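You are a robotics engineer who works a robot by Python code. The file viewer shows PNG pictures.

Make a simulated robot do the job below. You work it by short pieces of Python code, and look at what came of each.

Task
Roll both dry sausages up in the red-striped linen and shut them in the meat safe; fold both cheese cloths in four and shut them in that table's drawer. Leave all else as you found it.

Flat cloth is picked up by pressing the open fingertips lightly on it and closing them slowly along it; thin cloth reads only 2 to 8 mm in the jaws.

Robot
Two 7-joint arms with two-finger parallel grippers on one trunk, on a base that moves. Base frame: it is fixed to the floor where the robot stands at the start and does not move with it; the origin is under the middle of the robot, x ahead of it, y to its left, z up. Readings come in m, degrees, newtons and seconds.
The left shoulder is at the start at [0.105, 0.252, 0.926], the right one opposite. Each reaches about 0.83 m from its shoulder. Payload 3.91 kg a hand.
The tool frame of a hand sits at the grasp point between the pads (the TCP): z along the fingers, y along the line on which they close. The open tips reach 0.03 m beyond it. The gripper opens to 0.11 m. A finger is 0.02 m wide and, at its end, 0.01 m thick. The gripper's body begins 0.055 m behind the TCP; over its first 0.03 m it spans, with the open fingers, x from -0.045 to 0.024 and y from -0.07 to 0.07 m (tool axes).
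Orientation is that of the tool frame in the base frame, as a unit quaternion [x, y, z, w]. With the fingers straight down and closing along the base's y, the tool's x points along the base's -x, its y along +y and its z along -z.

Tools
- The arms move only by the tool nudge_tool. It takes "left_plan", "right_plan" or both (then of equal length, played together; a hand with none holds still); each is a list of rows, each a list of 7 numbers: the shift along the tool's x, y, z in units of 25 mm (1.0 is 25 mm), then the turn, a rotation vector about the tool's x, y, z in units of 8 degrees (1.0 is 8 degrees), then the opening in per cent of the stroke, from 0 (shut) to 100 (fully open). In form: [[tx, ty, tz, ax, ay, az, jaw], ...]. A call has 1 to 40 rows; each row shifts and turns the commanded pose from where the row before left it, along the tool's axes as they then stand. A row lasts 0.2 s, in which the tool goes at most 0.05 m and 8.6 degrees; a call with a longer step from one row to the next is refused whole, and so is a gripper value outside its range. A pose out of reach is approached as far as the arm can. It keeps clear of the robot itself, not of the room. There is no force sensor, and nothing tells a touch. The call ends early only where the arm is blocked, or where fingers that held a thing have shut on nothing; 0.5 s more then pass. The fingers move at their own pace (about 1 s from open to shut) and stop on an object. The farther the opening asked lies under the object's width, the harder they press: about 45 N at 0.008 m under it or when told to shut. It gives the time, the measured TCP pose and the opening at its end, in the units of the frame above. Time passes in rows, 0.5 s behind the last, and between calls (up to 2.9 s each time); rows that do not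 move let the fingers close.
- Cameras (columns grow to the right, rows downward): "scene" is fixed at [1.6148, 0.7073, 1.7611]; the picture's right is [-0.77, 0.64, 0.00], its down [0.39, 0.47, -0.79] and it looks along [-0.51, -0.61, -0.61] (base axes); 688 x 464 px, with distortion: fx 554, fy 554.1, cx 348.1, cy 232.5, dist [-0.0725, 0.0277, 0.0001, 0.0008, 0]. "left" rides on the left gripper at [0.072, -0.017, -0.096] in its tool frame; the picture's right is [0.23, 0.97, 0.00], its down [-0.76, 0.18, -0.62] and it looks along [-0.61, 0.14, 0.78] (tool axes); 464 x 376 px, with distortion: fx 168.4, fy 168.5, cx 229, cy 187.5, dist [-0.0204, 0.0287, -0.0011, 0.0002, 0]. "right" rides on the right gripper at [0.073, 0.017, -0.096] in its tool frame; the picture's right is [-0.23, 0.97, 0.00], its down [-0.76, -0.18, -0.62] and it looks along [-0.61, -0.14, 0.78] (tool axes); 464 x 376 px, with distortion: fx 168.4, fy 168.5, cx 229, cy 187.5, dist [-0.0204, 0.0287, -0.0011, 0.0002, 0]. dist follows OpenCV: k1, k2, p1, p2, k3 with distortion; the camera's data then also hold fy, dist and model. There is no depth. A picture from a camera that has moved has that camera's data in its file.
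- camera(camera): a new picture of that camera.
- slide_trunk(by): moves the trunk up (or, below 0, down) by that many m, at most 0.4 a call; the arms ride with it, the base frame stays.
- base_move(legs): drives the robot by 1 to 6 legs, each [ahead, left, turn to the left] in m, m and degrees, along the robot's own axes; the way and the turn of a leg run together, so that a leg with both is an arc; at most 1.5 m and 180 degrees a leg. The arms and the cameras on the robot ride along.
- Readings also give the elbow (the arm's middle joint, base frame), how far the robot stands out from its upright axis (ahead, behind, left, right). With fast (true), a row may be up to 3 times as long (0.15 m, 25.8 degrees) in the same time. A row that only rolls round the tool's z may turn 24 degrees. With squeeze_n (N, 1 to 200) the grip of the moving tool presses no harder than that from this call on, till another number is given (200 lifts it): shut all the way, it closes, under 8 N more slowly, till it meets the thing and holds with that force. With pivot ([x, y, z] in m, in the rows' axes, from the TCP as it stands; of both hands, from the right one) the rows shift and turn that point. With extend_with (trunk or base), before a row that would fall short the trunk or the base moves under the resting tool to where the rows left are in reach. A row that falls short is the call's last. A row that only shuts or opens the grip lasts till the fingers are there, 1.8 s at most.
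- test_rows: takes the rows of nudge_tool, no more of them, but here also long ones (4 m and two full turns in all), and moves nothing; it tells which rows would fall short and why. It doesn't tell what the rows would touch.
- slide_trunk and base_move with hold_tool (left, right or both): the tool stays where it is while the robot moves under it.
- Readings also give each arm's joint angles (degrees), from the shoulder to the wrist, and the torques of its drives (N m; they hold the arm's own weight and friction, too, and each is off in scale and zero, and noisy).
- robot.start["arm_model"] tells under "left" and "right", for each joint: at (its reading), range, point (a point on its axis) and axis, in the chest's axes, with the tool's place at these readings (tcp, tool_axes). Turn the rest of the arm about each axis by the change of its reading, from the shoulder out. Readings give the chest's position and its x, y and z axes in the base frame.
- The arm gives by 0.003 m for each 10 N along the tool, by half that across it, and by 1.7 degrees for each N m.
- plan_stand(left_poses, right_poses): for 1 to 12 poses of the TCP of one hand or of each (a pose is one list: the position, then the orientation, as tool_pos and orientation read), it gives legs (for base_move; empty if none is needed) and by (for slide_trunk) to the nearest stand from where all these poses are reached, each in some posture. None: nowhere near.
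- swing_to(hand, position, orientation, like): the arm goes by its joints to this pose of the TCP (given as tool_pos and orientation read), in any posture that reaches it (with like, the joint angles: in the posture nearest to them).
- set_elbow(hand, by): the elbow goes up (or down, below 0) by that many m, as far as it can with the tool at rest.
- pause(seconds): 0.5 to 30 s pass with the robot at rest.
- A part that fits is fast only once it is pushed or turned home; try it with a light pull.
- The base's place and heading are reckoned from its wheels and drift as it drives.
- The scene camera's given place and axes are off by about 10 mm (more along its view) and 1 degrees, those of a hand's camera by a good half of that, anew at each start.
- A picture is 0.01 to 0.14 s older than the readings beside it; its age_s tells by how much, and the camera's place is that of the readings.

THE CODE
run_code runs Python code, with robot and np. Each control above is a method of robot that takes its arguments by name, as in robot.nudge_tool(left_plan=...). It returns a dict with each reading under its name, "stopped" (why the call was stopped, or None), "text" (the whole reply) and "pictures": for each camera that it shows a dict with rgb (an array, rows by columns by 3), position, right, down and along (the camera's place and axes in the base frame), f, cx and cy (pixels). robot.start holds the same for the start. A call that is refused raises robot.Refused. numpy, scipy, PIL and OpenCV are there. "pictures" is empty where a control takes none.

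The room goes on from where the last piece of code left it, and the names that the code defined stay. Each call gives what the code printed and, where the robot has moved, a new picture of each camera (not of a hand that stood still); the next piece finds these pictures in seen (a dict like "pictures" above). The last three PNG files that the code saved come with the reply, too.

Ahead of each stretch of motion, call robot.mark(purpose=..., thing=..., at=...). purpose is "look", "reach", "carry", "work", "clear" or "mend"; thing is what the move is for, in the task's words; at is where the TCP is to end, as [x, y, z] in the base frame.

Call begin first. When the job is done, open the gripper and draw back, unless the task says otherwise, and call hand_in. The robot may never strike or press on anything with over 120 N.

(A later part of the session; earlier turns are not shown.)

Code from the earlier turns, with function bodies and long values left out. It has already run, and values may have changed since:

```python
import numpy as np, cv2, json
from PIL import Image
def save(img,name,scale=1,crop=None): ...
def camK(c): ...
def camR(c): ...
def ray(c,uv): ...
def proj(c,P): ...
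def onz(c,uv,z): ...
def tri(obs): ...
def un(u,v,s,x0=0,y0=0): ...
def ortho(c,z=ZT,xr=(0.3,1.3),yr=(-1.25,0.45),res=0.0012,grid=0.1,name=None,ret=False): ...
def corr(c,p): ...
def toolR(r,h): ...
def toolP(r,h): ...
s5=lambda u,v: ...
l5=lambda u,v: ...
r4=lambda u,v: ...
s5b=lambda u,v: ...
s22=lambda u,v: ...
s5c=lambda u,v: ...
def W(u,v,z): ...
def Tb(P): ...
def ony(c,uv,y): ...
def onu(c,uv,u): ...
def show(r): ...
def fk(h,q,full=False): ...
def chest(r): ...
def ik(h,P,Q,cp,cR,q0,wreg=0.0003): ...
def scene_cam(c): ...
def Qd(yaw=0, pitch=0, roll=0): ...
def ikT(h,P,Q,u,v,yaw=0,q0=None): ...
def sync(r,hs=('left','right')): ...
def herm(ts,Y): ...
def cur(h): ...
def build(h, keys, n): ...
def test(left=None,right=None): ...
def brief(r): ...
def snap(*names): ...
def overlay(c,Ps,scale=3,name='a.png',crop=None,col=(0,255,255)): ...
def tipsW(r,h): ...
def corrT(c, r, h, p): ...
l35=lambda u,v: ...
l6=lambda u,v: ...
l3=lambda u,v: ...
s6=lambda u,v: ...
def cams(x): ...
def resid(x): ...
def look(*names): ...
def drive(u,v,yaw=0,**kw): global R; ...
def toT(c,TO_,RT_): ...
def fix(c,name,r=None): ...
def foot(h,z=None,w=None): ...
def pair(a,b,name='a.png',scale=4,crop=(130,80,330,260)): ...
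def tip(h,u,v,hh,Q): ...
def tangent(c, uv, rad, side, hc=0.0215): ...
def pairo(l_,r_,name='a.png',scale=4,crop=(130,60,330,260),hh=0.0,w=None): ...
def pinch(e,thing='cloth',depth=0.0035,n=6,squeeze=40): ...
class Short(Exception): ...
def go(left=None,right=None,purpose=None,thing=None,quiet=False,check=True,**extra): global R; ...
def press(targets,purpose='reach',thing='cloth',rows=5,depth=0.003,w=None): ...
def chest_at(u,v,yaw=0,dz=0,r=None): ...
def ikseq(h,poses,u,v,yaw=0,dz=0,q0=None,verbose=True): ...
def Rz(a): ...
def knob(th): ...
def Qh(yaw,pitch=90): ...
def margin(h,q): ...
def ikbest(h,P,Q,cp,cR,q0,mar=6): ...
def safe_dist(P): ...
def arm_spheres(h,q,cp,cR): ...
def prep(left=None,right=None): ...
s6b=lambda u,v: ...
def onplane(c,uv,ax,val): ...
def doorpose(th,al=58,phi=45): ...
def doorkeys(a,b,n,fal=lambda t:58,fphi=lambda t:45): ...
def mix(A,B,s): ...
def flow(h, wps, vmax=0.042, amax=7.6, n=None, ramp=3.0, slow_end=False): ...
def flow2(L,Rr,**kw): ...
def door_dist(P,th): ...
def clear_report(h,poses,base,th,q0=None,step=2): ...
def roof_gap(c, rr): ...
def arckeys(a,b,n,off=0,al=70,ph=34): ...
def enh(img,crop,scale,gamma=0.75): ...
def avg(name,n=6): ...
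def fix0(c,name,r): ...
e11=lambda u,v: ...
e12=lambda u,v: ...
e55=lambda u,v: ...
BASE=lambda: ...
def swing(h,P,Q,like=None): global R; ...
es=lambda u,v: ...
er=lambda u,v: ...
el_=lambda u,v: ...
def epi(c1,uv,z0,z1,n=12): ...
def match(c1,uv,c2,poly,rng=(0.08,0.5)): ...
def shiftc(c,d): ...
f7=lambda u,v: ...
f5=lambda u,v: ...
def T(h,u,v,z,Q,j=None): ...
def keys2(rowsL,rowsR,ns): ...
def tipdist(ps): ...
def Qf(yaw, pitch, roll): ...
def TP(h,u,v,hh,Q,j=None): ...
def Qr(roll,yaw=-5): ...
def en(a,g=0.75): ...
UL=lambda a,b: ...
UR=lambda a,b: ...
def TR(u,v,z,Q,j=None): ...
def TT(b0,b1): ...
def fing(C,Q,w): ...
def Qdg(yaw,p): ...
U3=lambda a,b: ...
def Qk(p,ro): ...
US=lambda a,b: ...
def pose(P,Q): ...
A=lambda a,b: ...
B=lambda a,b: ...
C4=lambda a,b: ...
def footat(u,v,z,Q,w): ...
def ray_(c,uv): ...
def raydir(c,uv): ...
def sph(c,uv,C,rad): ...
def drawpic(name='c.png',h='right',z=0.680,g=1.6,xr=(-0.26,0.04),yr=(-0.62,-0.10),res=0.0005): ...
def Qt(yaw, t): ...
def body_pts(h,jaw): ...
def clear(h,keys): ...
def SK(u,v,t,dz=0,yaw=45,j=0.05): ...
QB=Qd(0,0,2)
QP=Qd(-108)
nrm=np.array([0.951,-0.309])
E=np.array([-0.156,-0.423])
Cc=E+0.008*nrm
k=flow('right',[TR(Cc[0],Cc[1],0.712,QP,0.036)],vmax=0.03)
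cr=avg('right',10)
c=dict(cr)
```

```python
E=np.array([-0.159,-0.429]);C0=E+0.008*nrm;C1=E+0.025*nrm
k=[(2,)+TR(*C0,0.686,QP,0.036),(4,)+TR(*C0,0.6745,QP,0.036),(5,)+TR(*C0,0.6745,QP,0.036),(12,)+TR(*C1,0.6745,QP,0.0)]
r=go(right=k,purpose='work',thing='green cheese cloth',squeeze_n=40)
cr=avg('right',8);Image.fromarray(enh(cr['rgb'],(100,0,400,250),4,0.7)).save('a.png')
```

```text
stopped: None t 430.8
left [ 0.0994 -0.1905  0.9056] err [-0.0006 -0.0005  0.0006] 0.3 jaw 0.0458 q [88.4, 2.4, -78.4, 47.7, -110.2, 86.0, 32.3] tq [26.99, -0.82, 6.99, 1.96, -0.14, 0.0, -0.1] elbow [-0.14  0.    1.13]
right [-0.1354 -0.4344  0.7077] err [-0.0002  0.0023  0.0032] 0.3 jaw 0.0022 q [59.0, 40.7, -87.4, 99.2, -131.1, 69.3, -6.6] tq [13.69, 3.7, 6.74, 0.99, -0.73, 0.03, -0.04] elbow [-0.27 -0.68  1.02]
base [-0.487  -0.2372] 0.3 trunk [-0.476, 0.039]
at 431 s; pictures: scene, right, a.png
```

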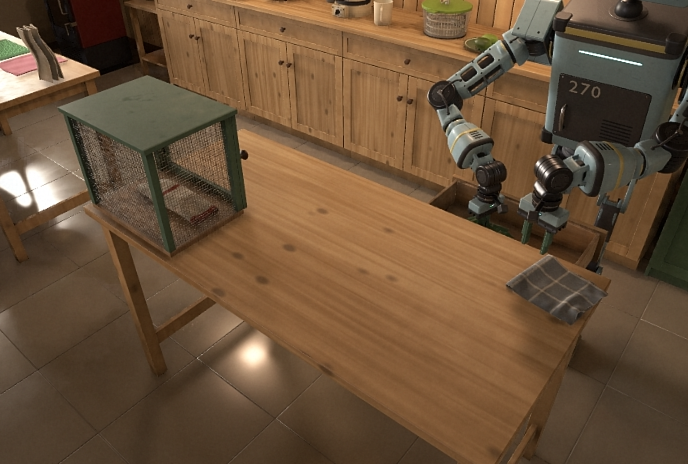

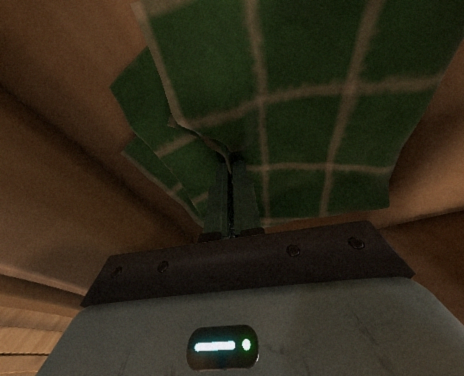

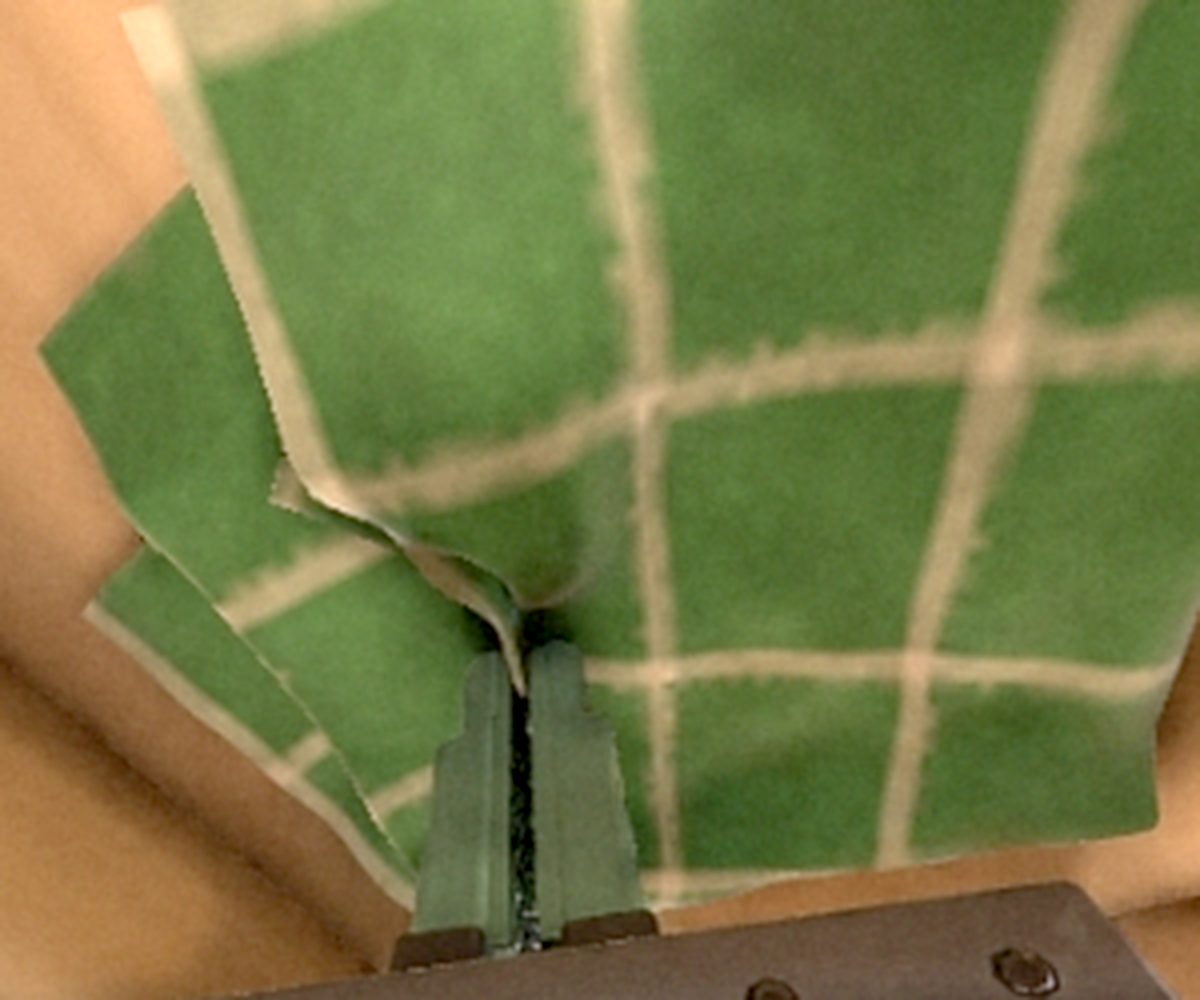

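```python
P0=C1;P1=C1+np.array([-0.028,-0.031])
k=flow('right',[TR(*(P0*0.9+P1*0.1),0.700,Qd(-106),0.0),TR(*(P0*0.45+P1*0.55),0.716,Qd(-96),0.0),TR(*(P1+np.array([-0.001,-0.004])),0.708,Qd(-86),0.0),TR(*P1,0.686,Qd(-86),0.0)],vmax=0.012,amax=4,ramp=2)
print(len(k),clear('right',k))
r=go(right=k,purpose='mend',thing='green cheese cloth')
cr=drawpic('b.png',z=0.680,xr=(-0.26,0.04),yr=(-0.60,-0.26),res=0.0003)
Image.fromarray(enh(cr['rgb'],(100,0,420,260),4,0.7)).save('a.png')
```

```text
11 {'table': (0.066, 1), 'front': (0.016, 11), 'lw': (0.242, 1), 'rw': (0.076, 10)}
stopped: None t 433.5
left [ 0.1001 -0.1907  0.9055] err [ 0.0001 -0.0007  0.0005] 0.3 jaw 0.0458 q [88.5, 2.4, -78.4, 47.8, -110.2, 86.0, 32.3] tq [26.69, -0.95, 6.85, 1.73, -0.14, 0.01, -0.12] elbow [-0.14  0.    1.13]
right [-0.1621 -0.4672  0.7156] err [ 0.0011  0.0005 -0.0004] 0.3 jaw 0.0022 q [60.1, 47.8, -91.5, 106.2, -132.2, 66.5, -25.6] tq [13.63, 3.94, 8.45, 4.92, 0.01, -0.12, -0.08] elbow [-0.29 -0.71  1.04]
base [-0.487  -0.2372] 0.3 trunk [-0.476, 0.039]
at 433 s; pictures: scene, right, b.png, a.png
```

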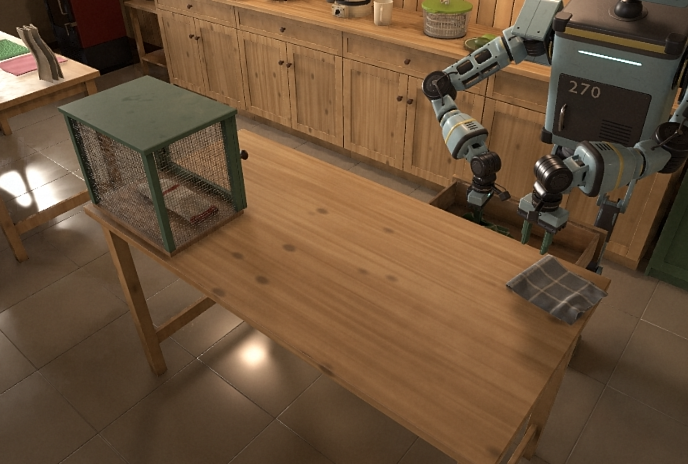

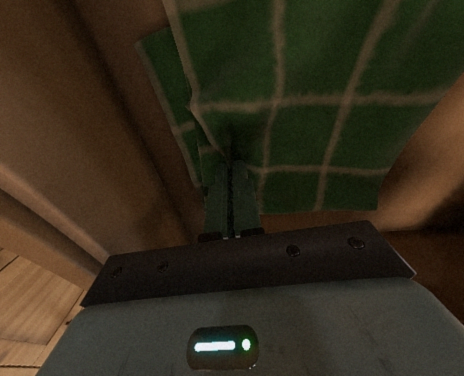

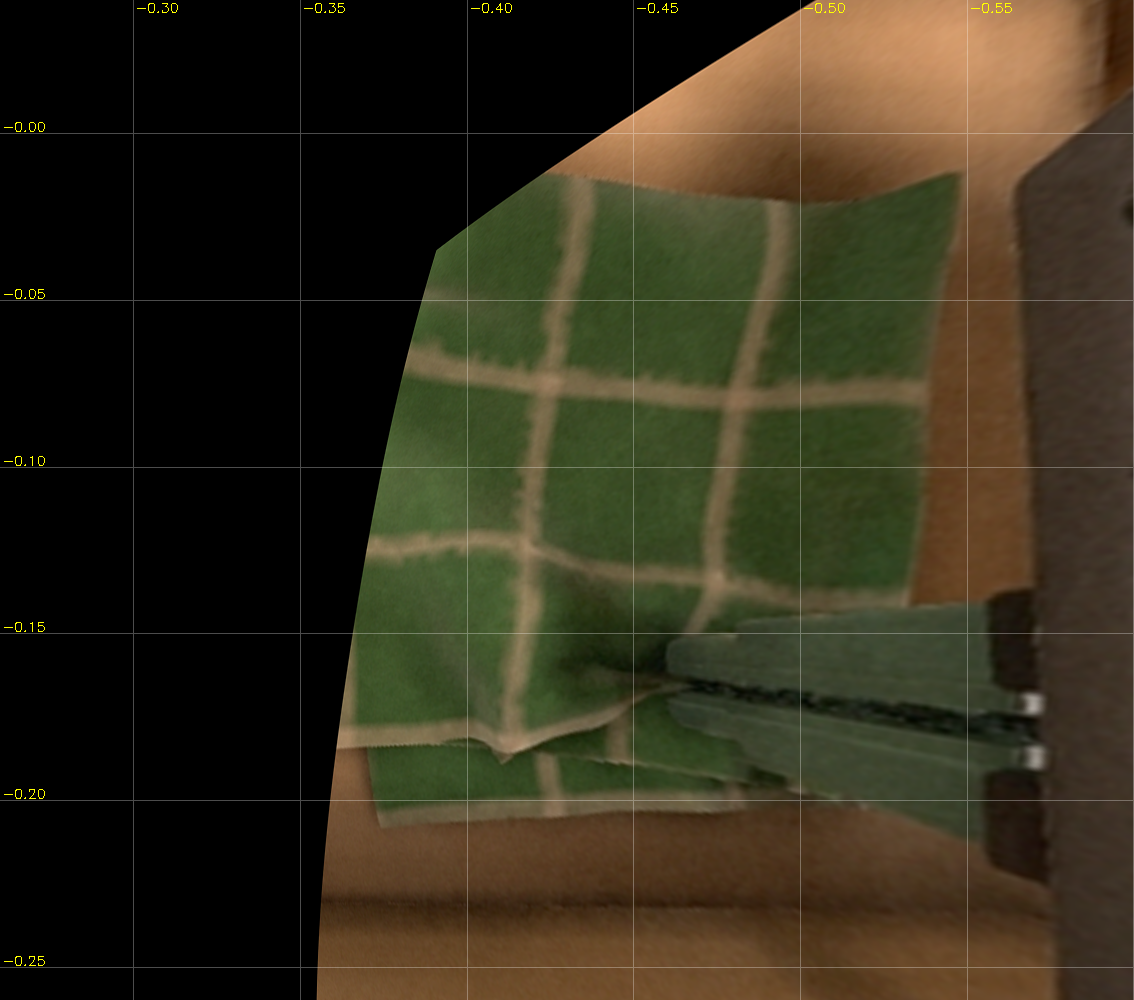

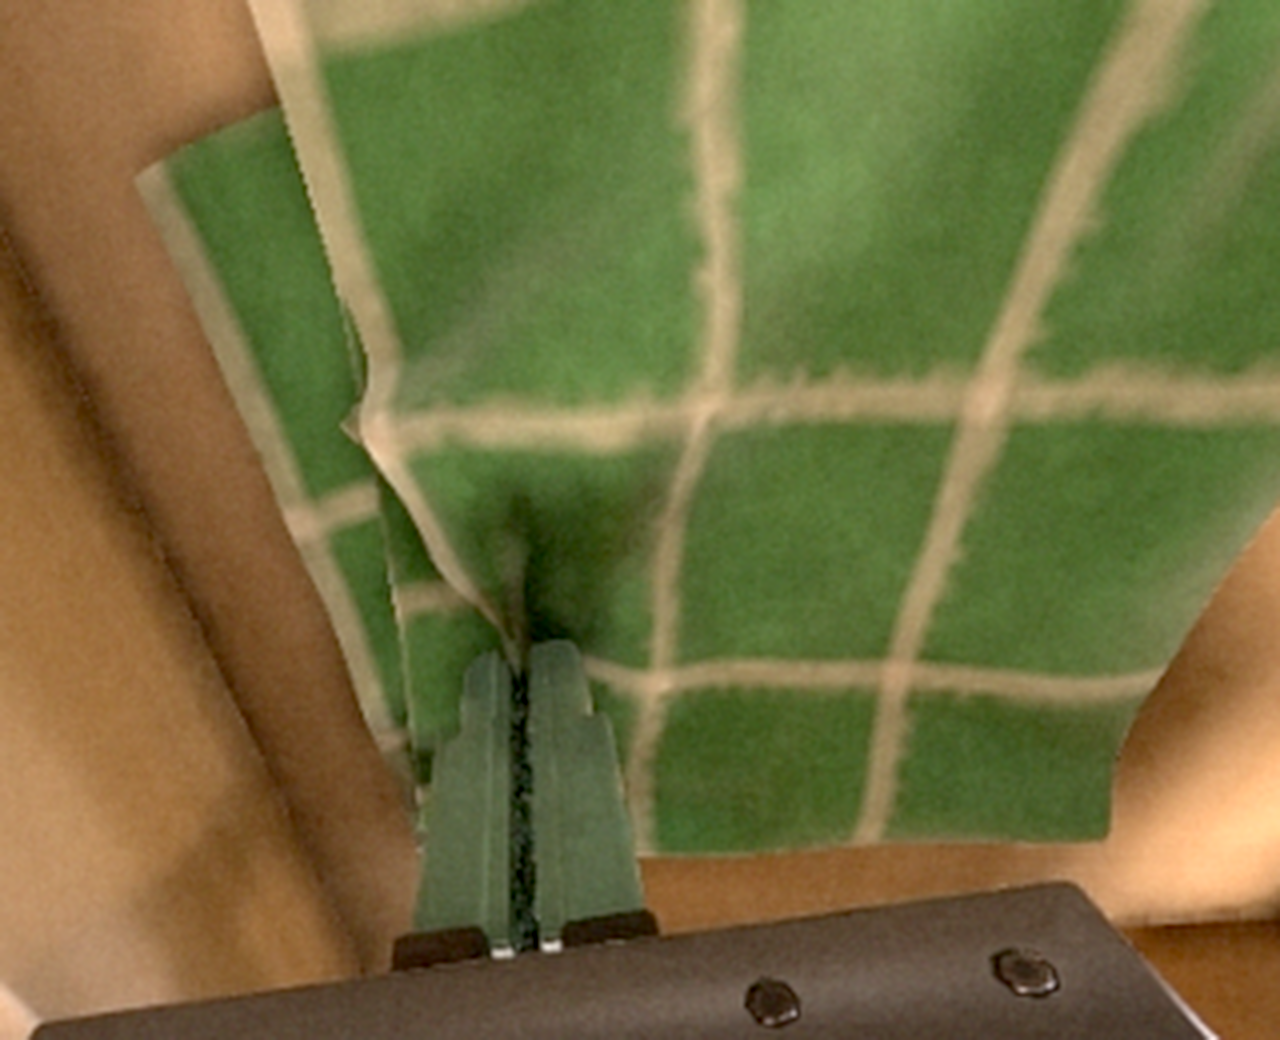

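```python
k=[(1,)+TR(P1[0],P1[1]+0.005,0.686,Qd(-86),0.0),(2,)+TR(P1[0]-0.003,P1[1]+0.006,0.688,Qd(-86),0.012),(4,)+TR(P1[0]-0.010,P1[1]+0.006,0.700,Qd(-85),0.030),(6,)+TR(-0.168,-0.462,0.735,Qd(-72),0.035),(17,)+TR(-0.13,-0.49,0.83,Qd(10,0,10),0.04)]
print(clear('right',k));test(right=k)
r=go(right=k,purpose='clear',thing='green cheese cloth')
cr=drawpic('b.png',z=0.680,xr=(-0.26,0.04),yr=(-0.60,-0.26),res=0.0003);crA=cr
Image.fromarray(enh(cr['rgb'],(130,20,370,220),5,0.7)).save('a.png')
```

```text
{'table': (0.095, 6), 'front': (0.013, 2), 'lw': (0.257, 2), 'rw': (0.082, 1)}
rows stretched to 20
every row is in reach
rows stretched to 20
stopped: None t 437.8
left [ 0.0999 -0.1908  0.9053] err [-0.0001 -0.0008  0.0003] 0.3 jaw 0.0458 q [88.5, 2.5, -78.4, 47.9, -110.2, 86.1, 32.4] tq [27.36, -0.68, 6.89, 1.78, -0.18, 0.01, -0.08] elbow [-0.14  0.    1.13]
right [-0.1296 -0.4955  0.8592] err [ 0.0004 -0.0003 -0.0003] 0.2 jaw 0.0384 q [84.3, 62.7, -97.7, 119.9, -107.9, 63.3, -130.0] tq [15.55, 2.75, 10.46, 2.77, 0.29, -0.02, 0.04] elbow [-0.29 -0.77  1.15]
base [-0.487  -0.2372] 0.3 trunk [-0.476, 0.039]
at 438 s; pictures: scene, right, b.png, a.png
```

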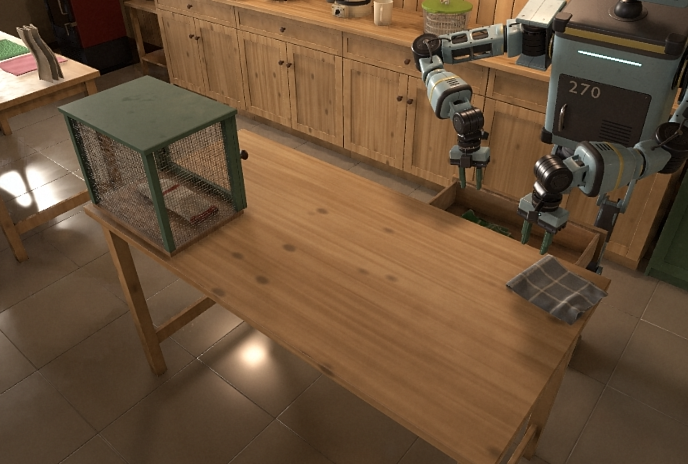

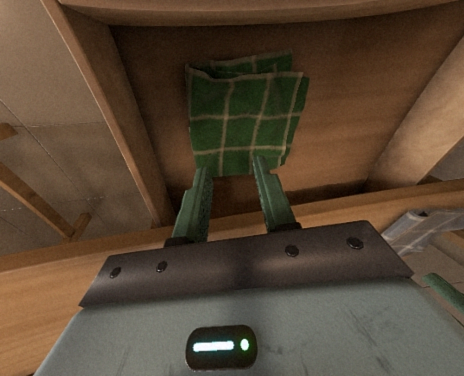

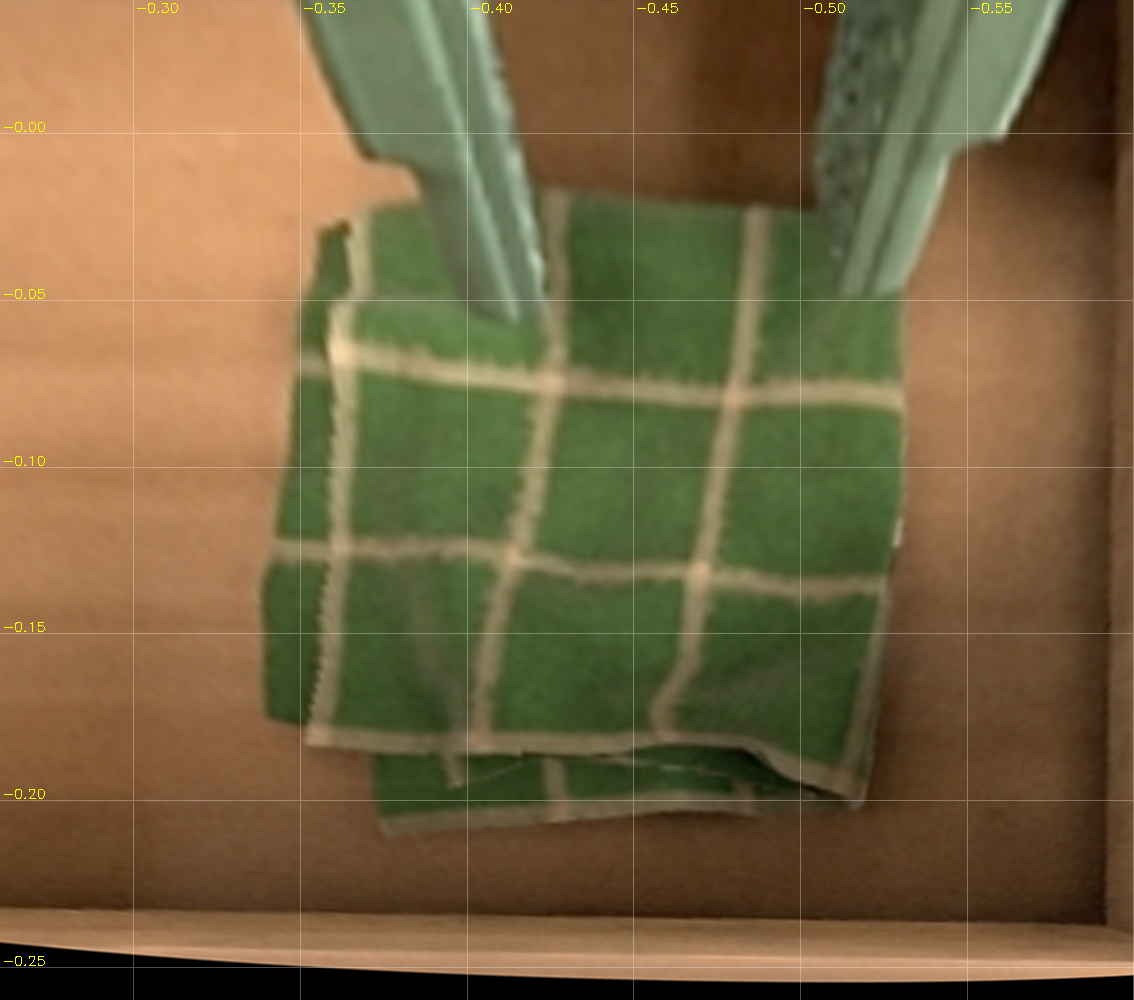

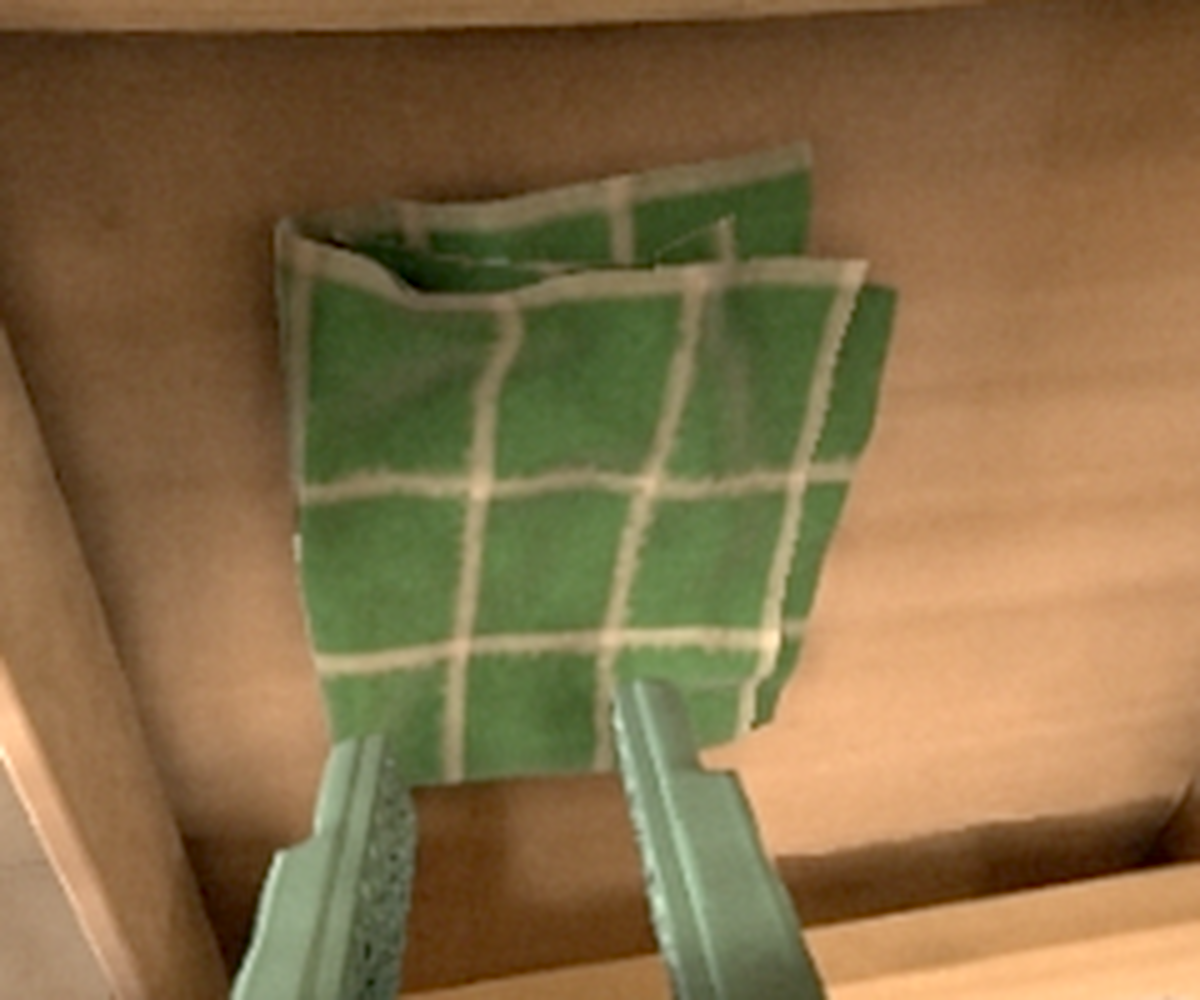

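```python
cl=avg('left',12);cs=avg('scene',10);cs2=shiftc(cs,np.array([-0.010,-0.006,0.010]))
Image.fromarray(enh(cl['rgb'],(0,0,320,240),4,0.8)).save('a.png')
Image.fromarray(enh(cs['rgb'],(495,240,620,335),9,0.8)).save('b.png')
Image.fromarray(enh(cr['rgb'],(364,190,464,280),10,0.8)).save('c.png')
print(proj(cl,foot('left')).round(1))
```

```text
[[205.7 176.2]
 [194.3 174.1]
 [209.3 156.2]
 [196.9 153.6]
 [255.6 185.7]
 [265.9 187.6]
 [263.3 167.4]
 [274.4 169.7]]
at 438 s; pictures: a.png, b.png, c.png
```

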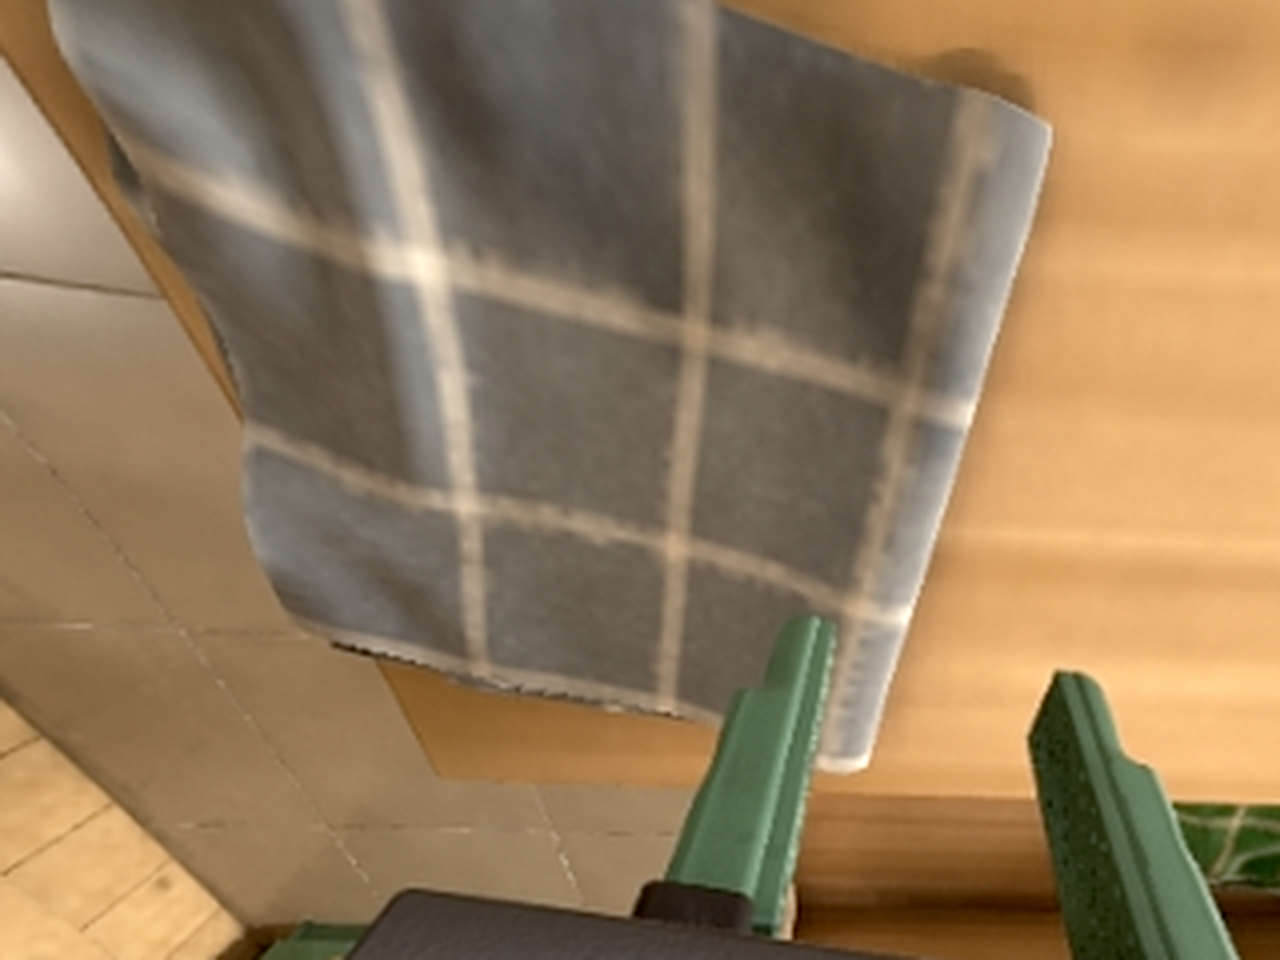

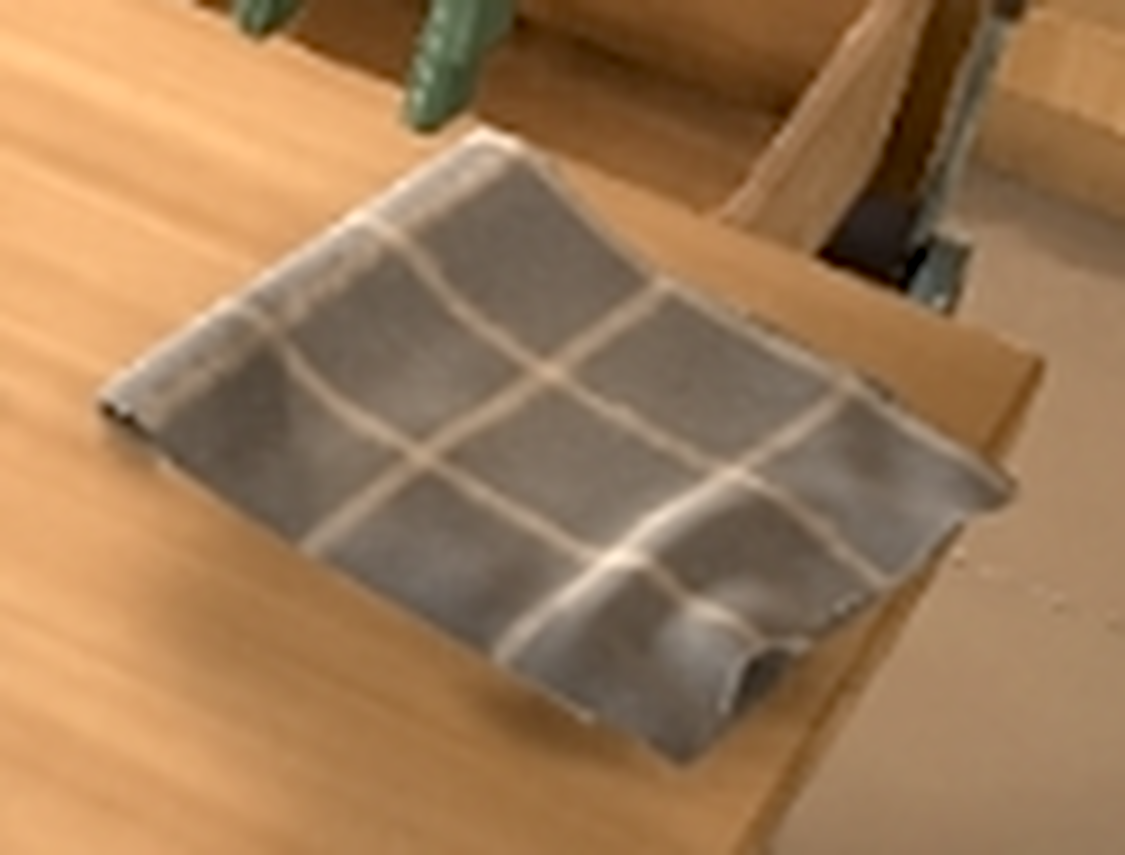

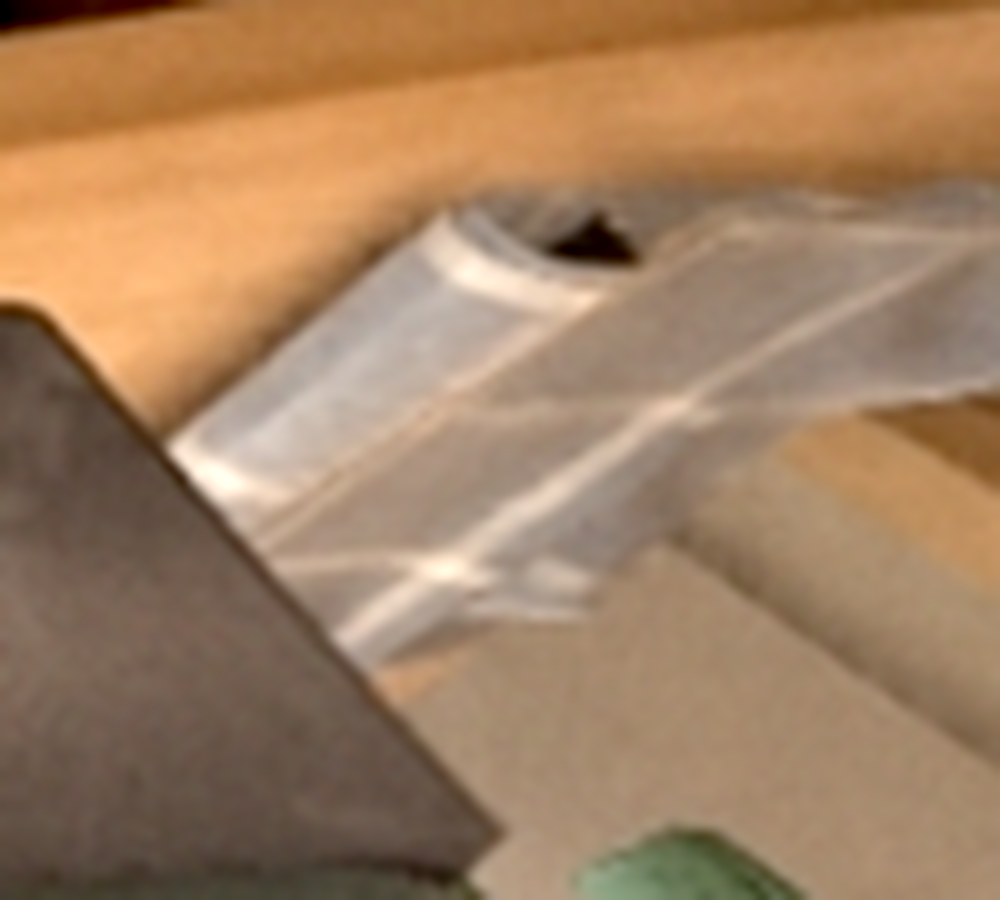

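```python
A=onz(cl,un(1051,130,4),0.810);B=onz(cl,un(868,765,4),0.810);print(A.round(4),B.round(4))
d=(A-B)[:2];d/=np.linalg.norm(d);nout=np.array([d[1],-d[0]]);hd=np.degrees(np.arctan2(nout[1],nout[0]))%360;M=(A+B)[:2]/2
print('mid',M,'heading',hd,'len',np.linalg.norm(A-B))
print('table edge',[onz(cl,un(*p,4),0.799).round(3) for p in[(445,777),(1000,797),(1250,802)]])
G0=M-0.015*nout;QG=Qd(hd-90,0,2.5)
c=dict(cl);overlay(c,footat(*G0,0.80,QG,0.042),scale=4,name='a.png',crop=(0,0,320,240))
def ss(x): x=np.clip(x,0,1);return x*x*(3-2*x)
def dragpath(G,hd,n=7):
    Pv0=G-0.10*np.array([np.cos(np.radians(hd)),np.sin(np.radians(hd))]);Pv1=np.array([0.128,-0.222]);w=[]
    for s in np.linspace(0,1,n+1)[1:]:
        Pv=Pv0+(Pv1-Pv0)*np.sin(min(1,s/0.8)*np.pi/2);a=hd+(180-hd)*np.clip((s-0.15)/0.85,0,1)**1.3
        g=Pv+0.10*np.array([np.cos(np.radians(a)),np.sin(np.radians(a))]);w.append(TR(*g,0.809,Qd(a-90),0.0))
    return w
w=dragpath(G0,hd);print(np.array([x[0][:2] for x in w]).round(3).tolist())
wf=[TR(-0.02,-0.222,0.808,Qd(90),0.0),TR(-0.06,-0.222,0.765,Qd(90),0.0),TR(-0.09,-0.222,0.72,Qd(90),0.0),TR(-0.125,-0.222,0.70,Qd(90),0.0),TR(-0.172,-0.222,0.694,Qd(90),0.0)]
k=flow('left',[TR(*G0,0.797,QG,0.042)]+w+wf,vmax=0.03);print(len(k),clear('left',k[-10:]));test(left=k)
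```

```text
[ 0.1931 -0.2112  0.81  ] [ 0.0245 -0.1704  0.81  ]
mid [ 0.1088 -0.1908] heading 256.3720088415863 len 0.1734362450835774
table edge [array([ 0.005, -0.005,  0.799]), array([ 0.   , -0.221,  0.799]), array([ 0.   , -0.321,  0.799])]
[[0.11, -0.216], [0.096, -0.249], [0.078, -0.271], [0.059, -0.279], [0.043, -0.272], [0.032, -0.25], [0.028, -0.222]]
25 {'table': (0.004, 18), 'front': (0.014, 25), 'lw': (0.066, 24), 'rw': (0.281, 25)}
left hand would fall short: row 6 (row 6: the arm is stretched; short by 0.01 m and 2.0 degrees; another posture of the arm reaches the last pose; with extend_with the robot looks for a place from which the rows are in reach)
at 438 s; pictures: scene, a.png
```

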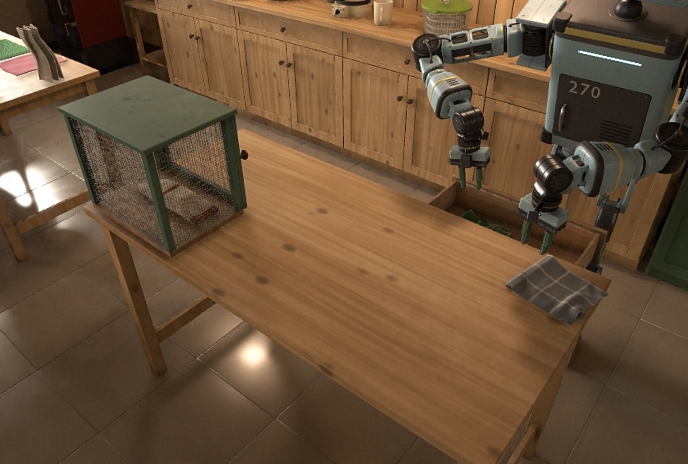

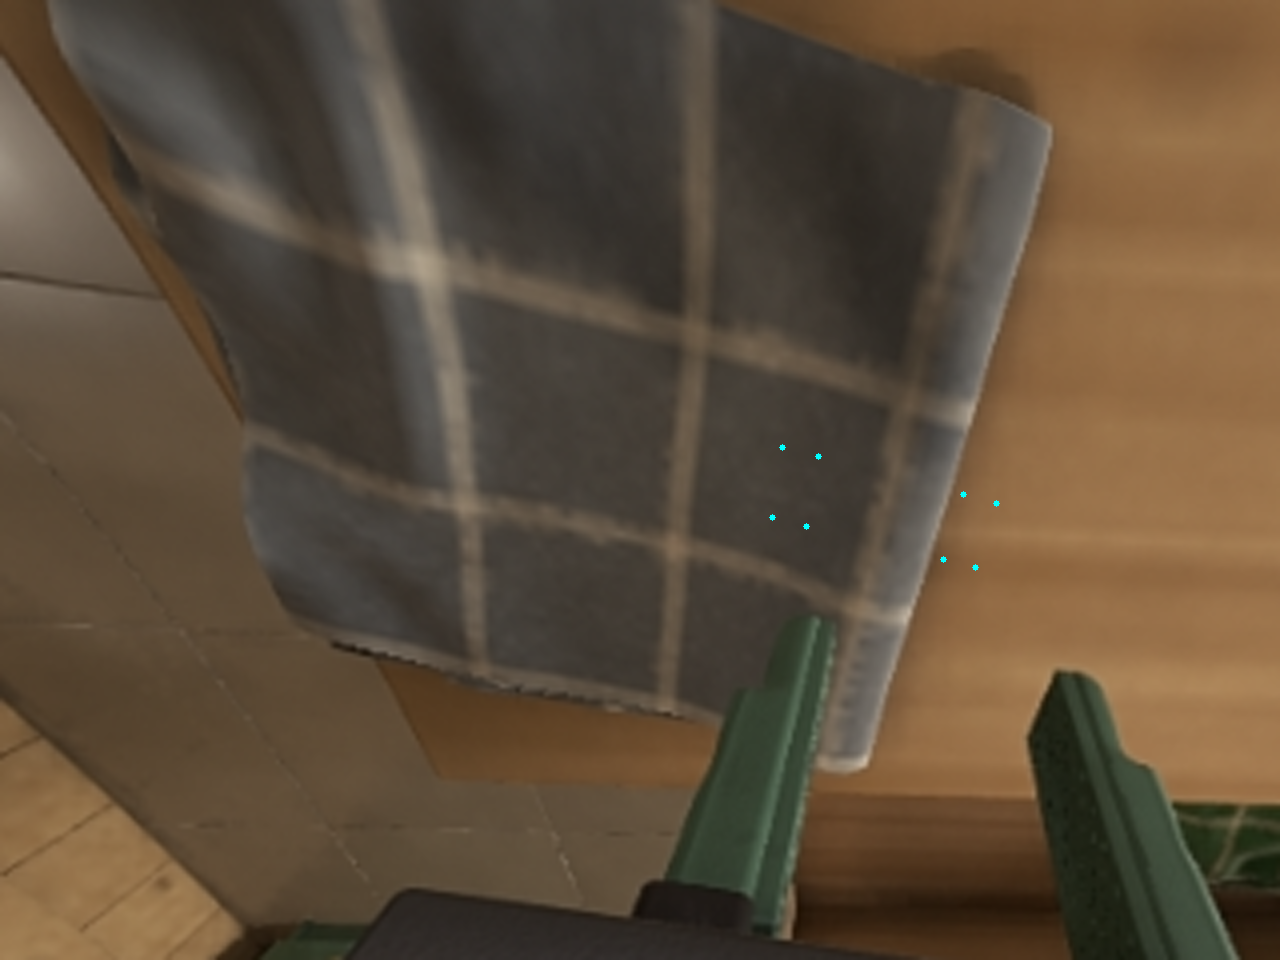

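```python
for p,ro in ((0,2.5),(6,2.5),(10,0)):
    print('pinch',p,ro);test(left=flow('left',[TR(*G0,0.795,Qd(hd-90,p,ro),0.042)],vmax=0.03))
def dragpath(G,hd,p0,ro0,n=7):
    Pv0=G-0.10*np.array([np.cos(np.radians(hd)),np.sin(np.radians(hd))]);Pv1=np.array([0.128,-0.222]);w=[]
    for s in np.linspace(0,1,n+1)[1:]:
        Pv=Pv0+(Pv1-Pv0)*np.sin(min(1,s/0.8)*np.pi/2);a=hd+(180-hd)*np.clip((s-0.15)/0.85,0,1)**1.3
        g=Pv+0.10*np.array([np.cos(np.radians(a)),np.sin(np.radians(a))]);w.append(TR(*g,0.810,Qd(a-90,p0,ro0*np.sin(np.pi*min(1,s*0.8+0.2))),0.0))
    return w
for p0,ro0 in ((8,-6),(10,-8),(12,-10)):
    w=dragpath(G0,hd,p0,ro0)
    wf=[TR(-0.02,-0.222,0.808,Qd(90,p0),0.0),TR(-0.06,-0.222,0.765,Qd(90,p0),0.0),TR(-0.09,-0.222,0.72,Qd(90,p0*0.7),0.0),TR(-0.125,-0.222,0.70,Qd(90,p0*0.3),0.0),TR(-0.172,-0.222,0.694,Qd(90),0.0)]
    k=flow('left',[TR(*G0,0.797,Qd(hd-90,6,2.5),0.042)]+w+wf,vmax=0.03);print(p0,ro0,len(k));test(left=k)
```

```text
pinch 0 2.5
every row is in reach
pinch 6 2.5
every row is in reach
pinch 10 0
every row is in reach
8 -6 25
every row is in reach
10 -8 25
every row is in reach
12 -10 26
every row is in reach
at 438 s; pictures: scene
```

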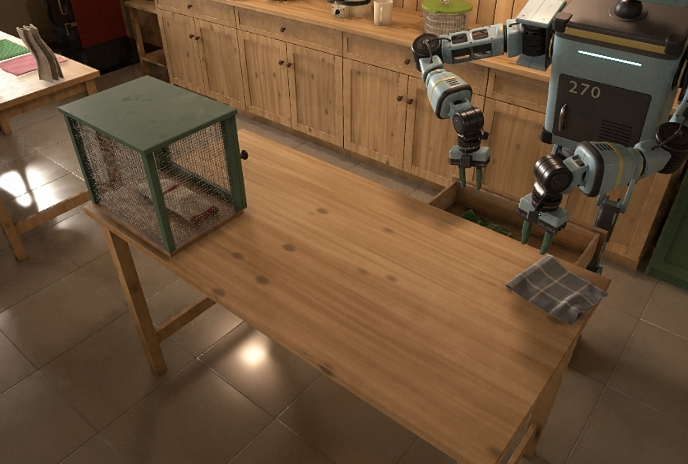

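```python
QG=Qd(hd-90,3,2.5)
k=[(3,)+TR(*G0,0.822,QG,0.043),(5,)+TR(*G0,0.805,QG,0.043),(6,)+TR(*G0,0.7985,QG,0.043)]
r=go(left=k,purpose='reach',thing='grey cheese cloth')
cl=avg('left',6);Image.fromarray(enh(cl['rgb'],(80,20,400,260),4,0.8)).save('a.png')
```

```text
stopped: None t 439.2
left [ 0.1103 -0.1779  0.8301] err [-0.0004 -0.0004  0.0017] 0.0 jaw 0.0428 q [83.8, -2.4, -82.1, 34.9, -114.1, 76.0, 25.1] tq [23.32, -1.77, 4.11, 1.35, -0.33, -0.46, -0.06] elbow [-0.15 -0.03  1.1 ]
right [-0.1297 -0.4953  0.8594] err [ 0.0003 -0.0001 -0.0001] 0.3 jaw 0.0384 q [84.3, 62.7, -97.7, 119.9, -107.9, 63.3, -129.9] tq [14.36, 2.99, 9.98, 2.58, 0.19, -0.24, -0.04] elbow [-0.29 -0.77  1.15]
base [-0.487  -0.2372] 0.3 trunk [-0.476, 0.039]
at 439 s; pictures: scene, left, a.png
```

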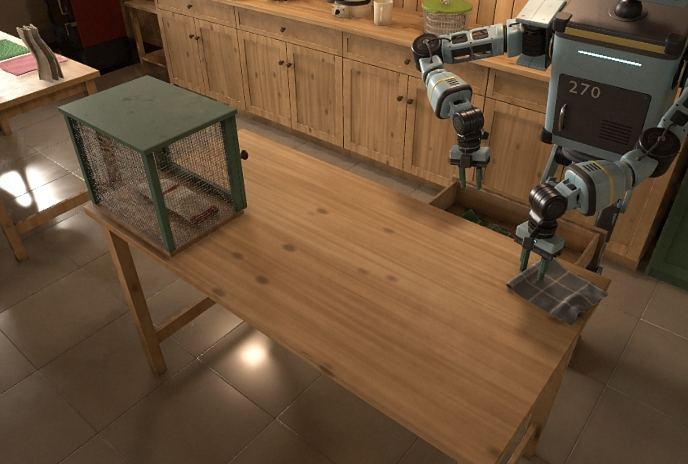

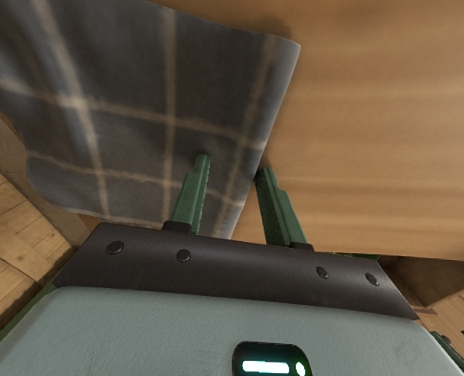

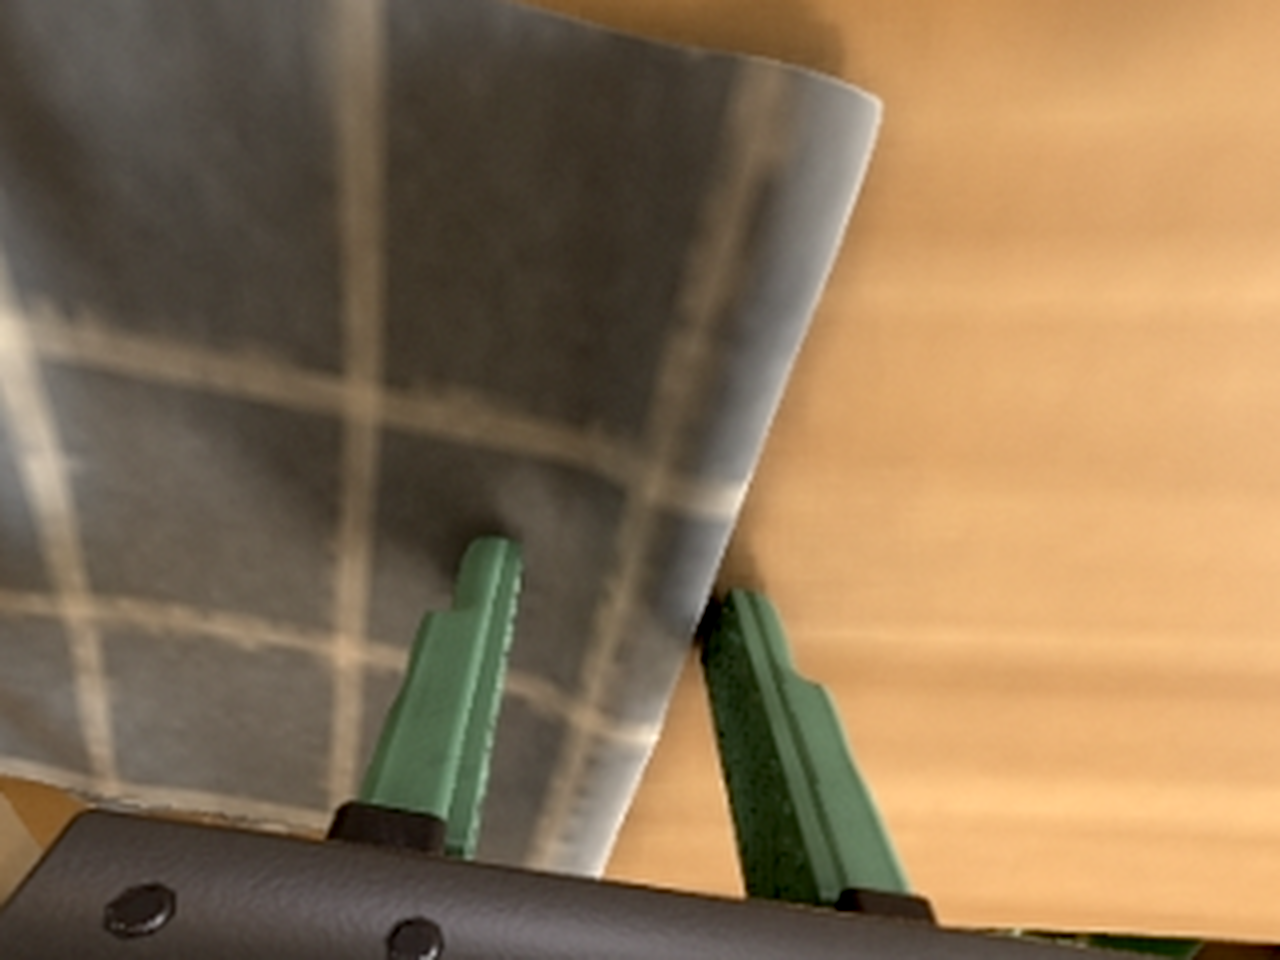

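```python
r=go(left=[(1,)+TR(*G0,0.797,QG,0.043),(8,None,None,0.0)],purpose='work',thing='grey cheese cloth',squeeze_n=40)
cl=avg('left',6);Image.fromarray(enh(cl['rgb'],(80,20,400,260),4,0.8)).save('a.png')
cs=avg('scene',8);Image.fromarray(enh(cs['rgb'],(485,235,620,335),8,0.8)).save('b.png')
cr=avg('right',8);Image.fromarray(enh(cr['rgb'],(344,180,464,280),9,0.8)).save('c.png')
```

```text
stopped: None t 442.2
left [ 0.1112 -0.1791  0.8306] err [ 0.0005 -0.0016  0.0037] 0.1 jaw 0.0124 q [83.9, -3.0, -82.0, 33.7, -114.0, 75.9, 24.5] tq [22.7, -0.27, 3.33, 0.9, -0.41, 0.03, -0.1] elbow [-0.15 -0.03  1.1 ]
right [-0.1299 -0.4953  0.8593] err [ 0.0001 -0.0001 -0.0002] 0.3 jaw 0.0384 q [84.3, 62.7, -97.7, 119.9, -107.9, 63.3, -129.9] tq [14.99, 3.12, 10.15, 3.02, 0.15, -0.1, 0.02] elbow [-0.29 -0.77  1.15]
base [-0.487  -0.2372] 0.3 trunk [-0.476, 0.039]
at 442 s; pictures: scene, left, a.png, b.png, c.png
```

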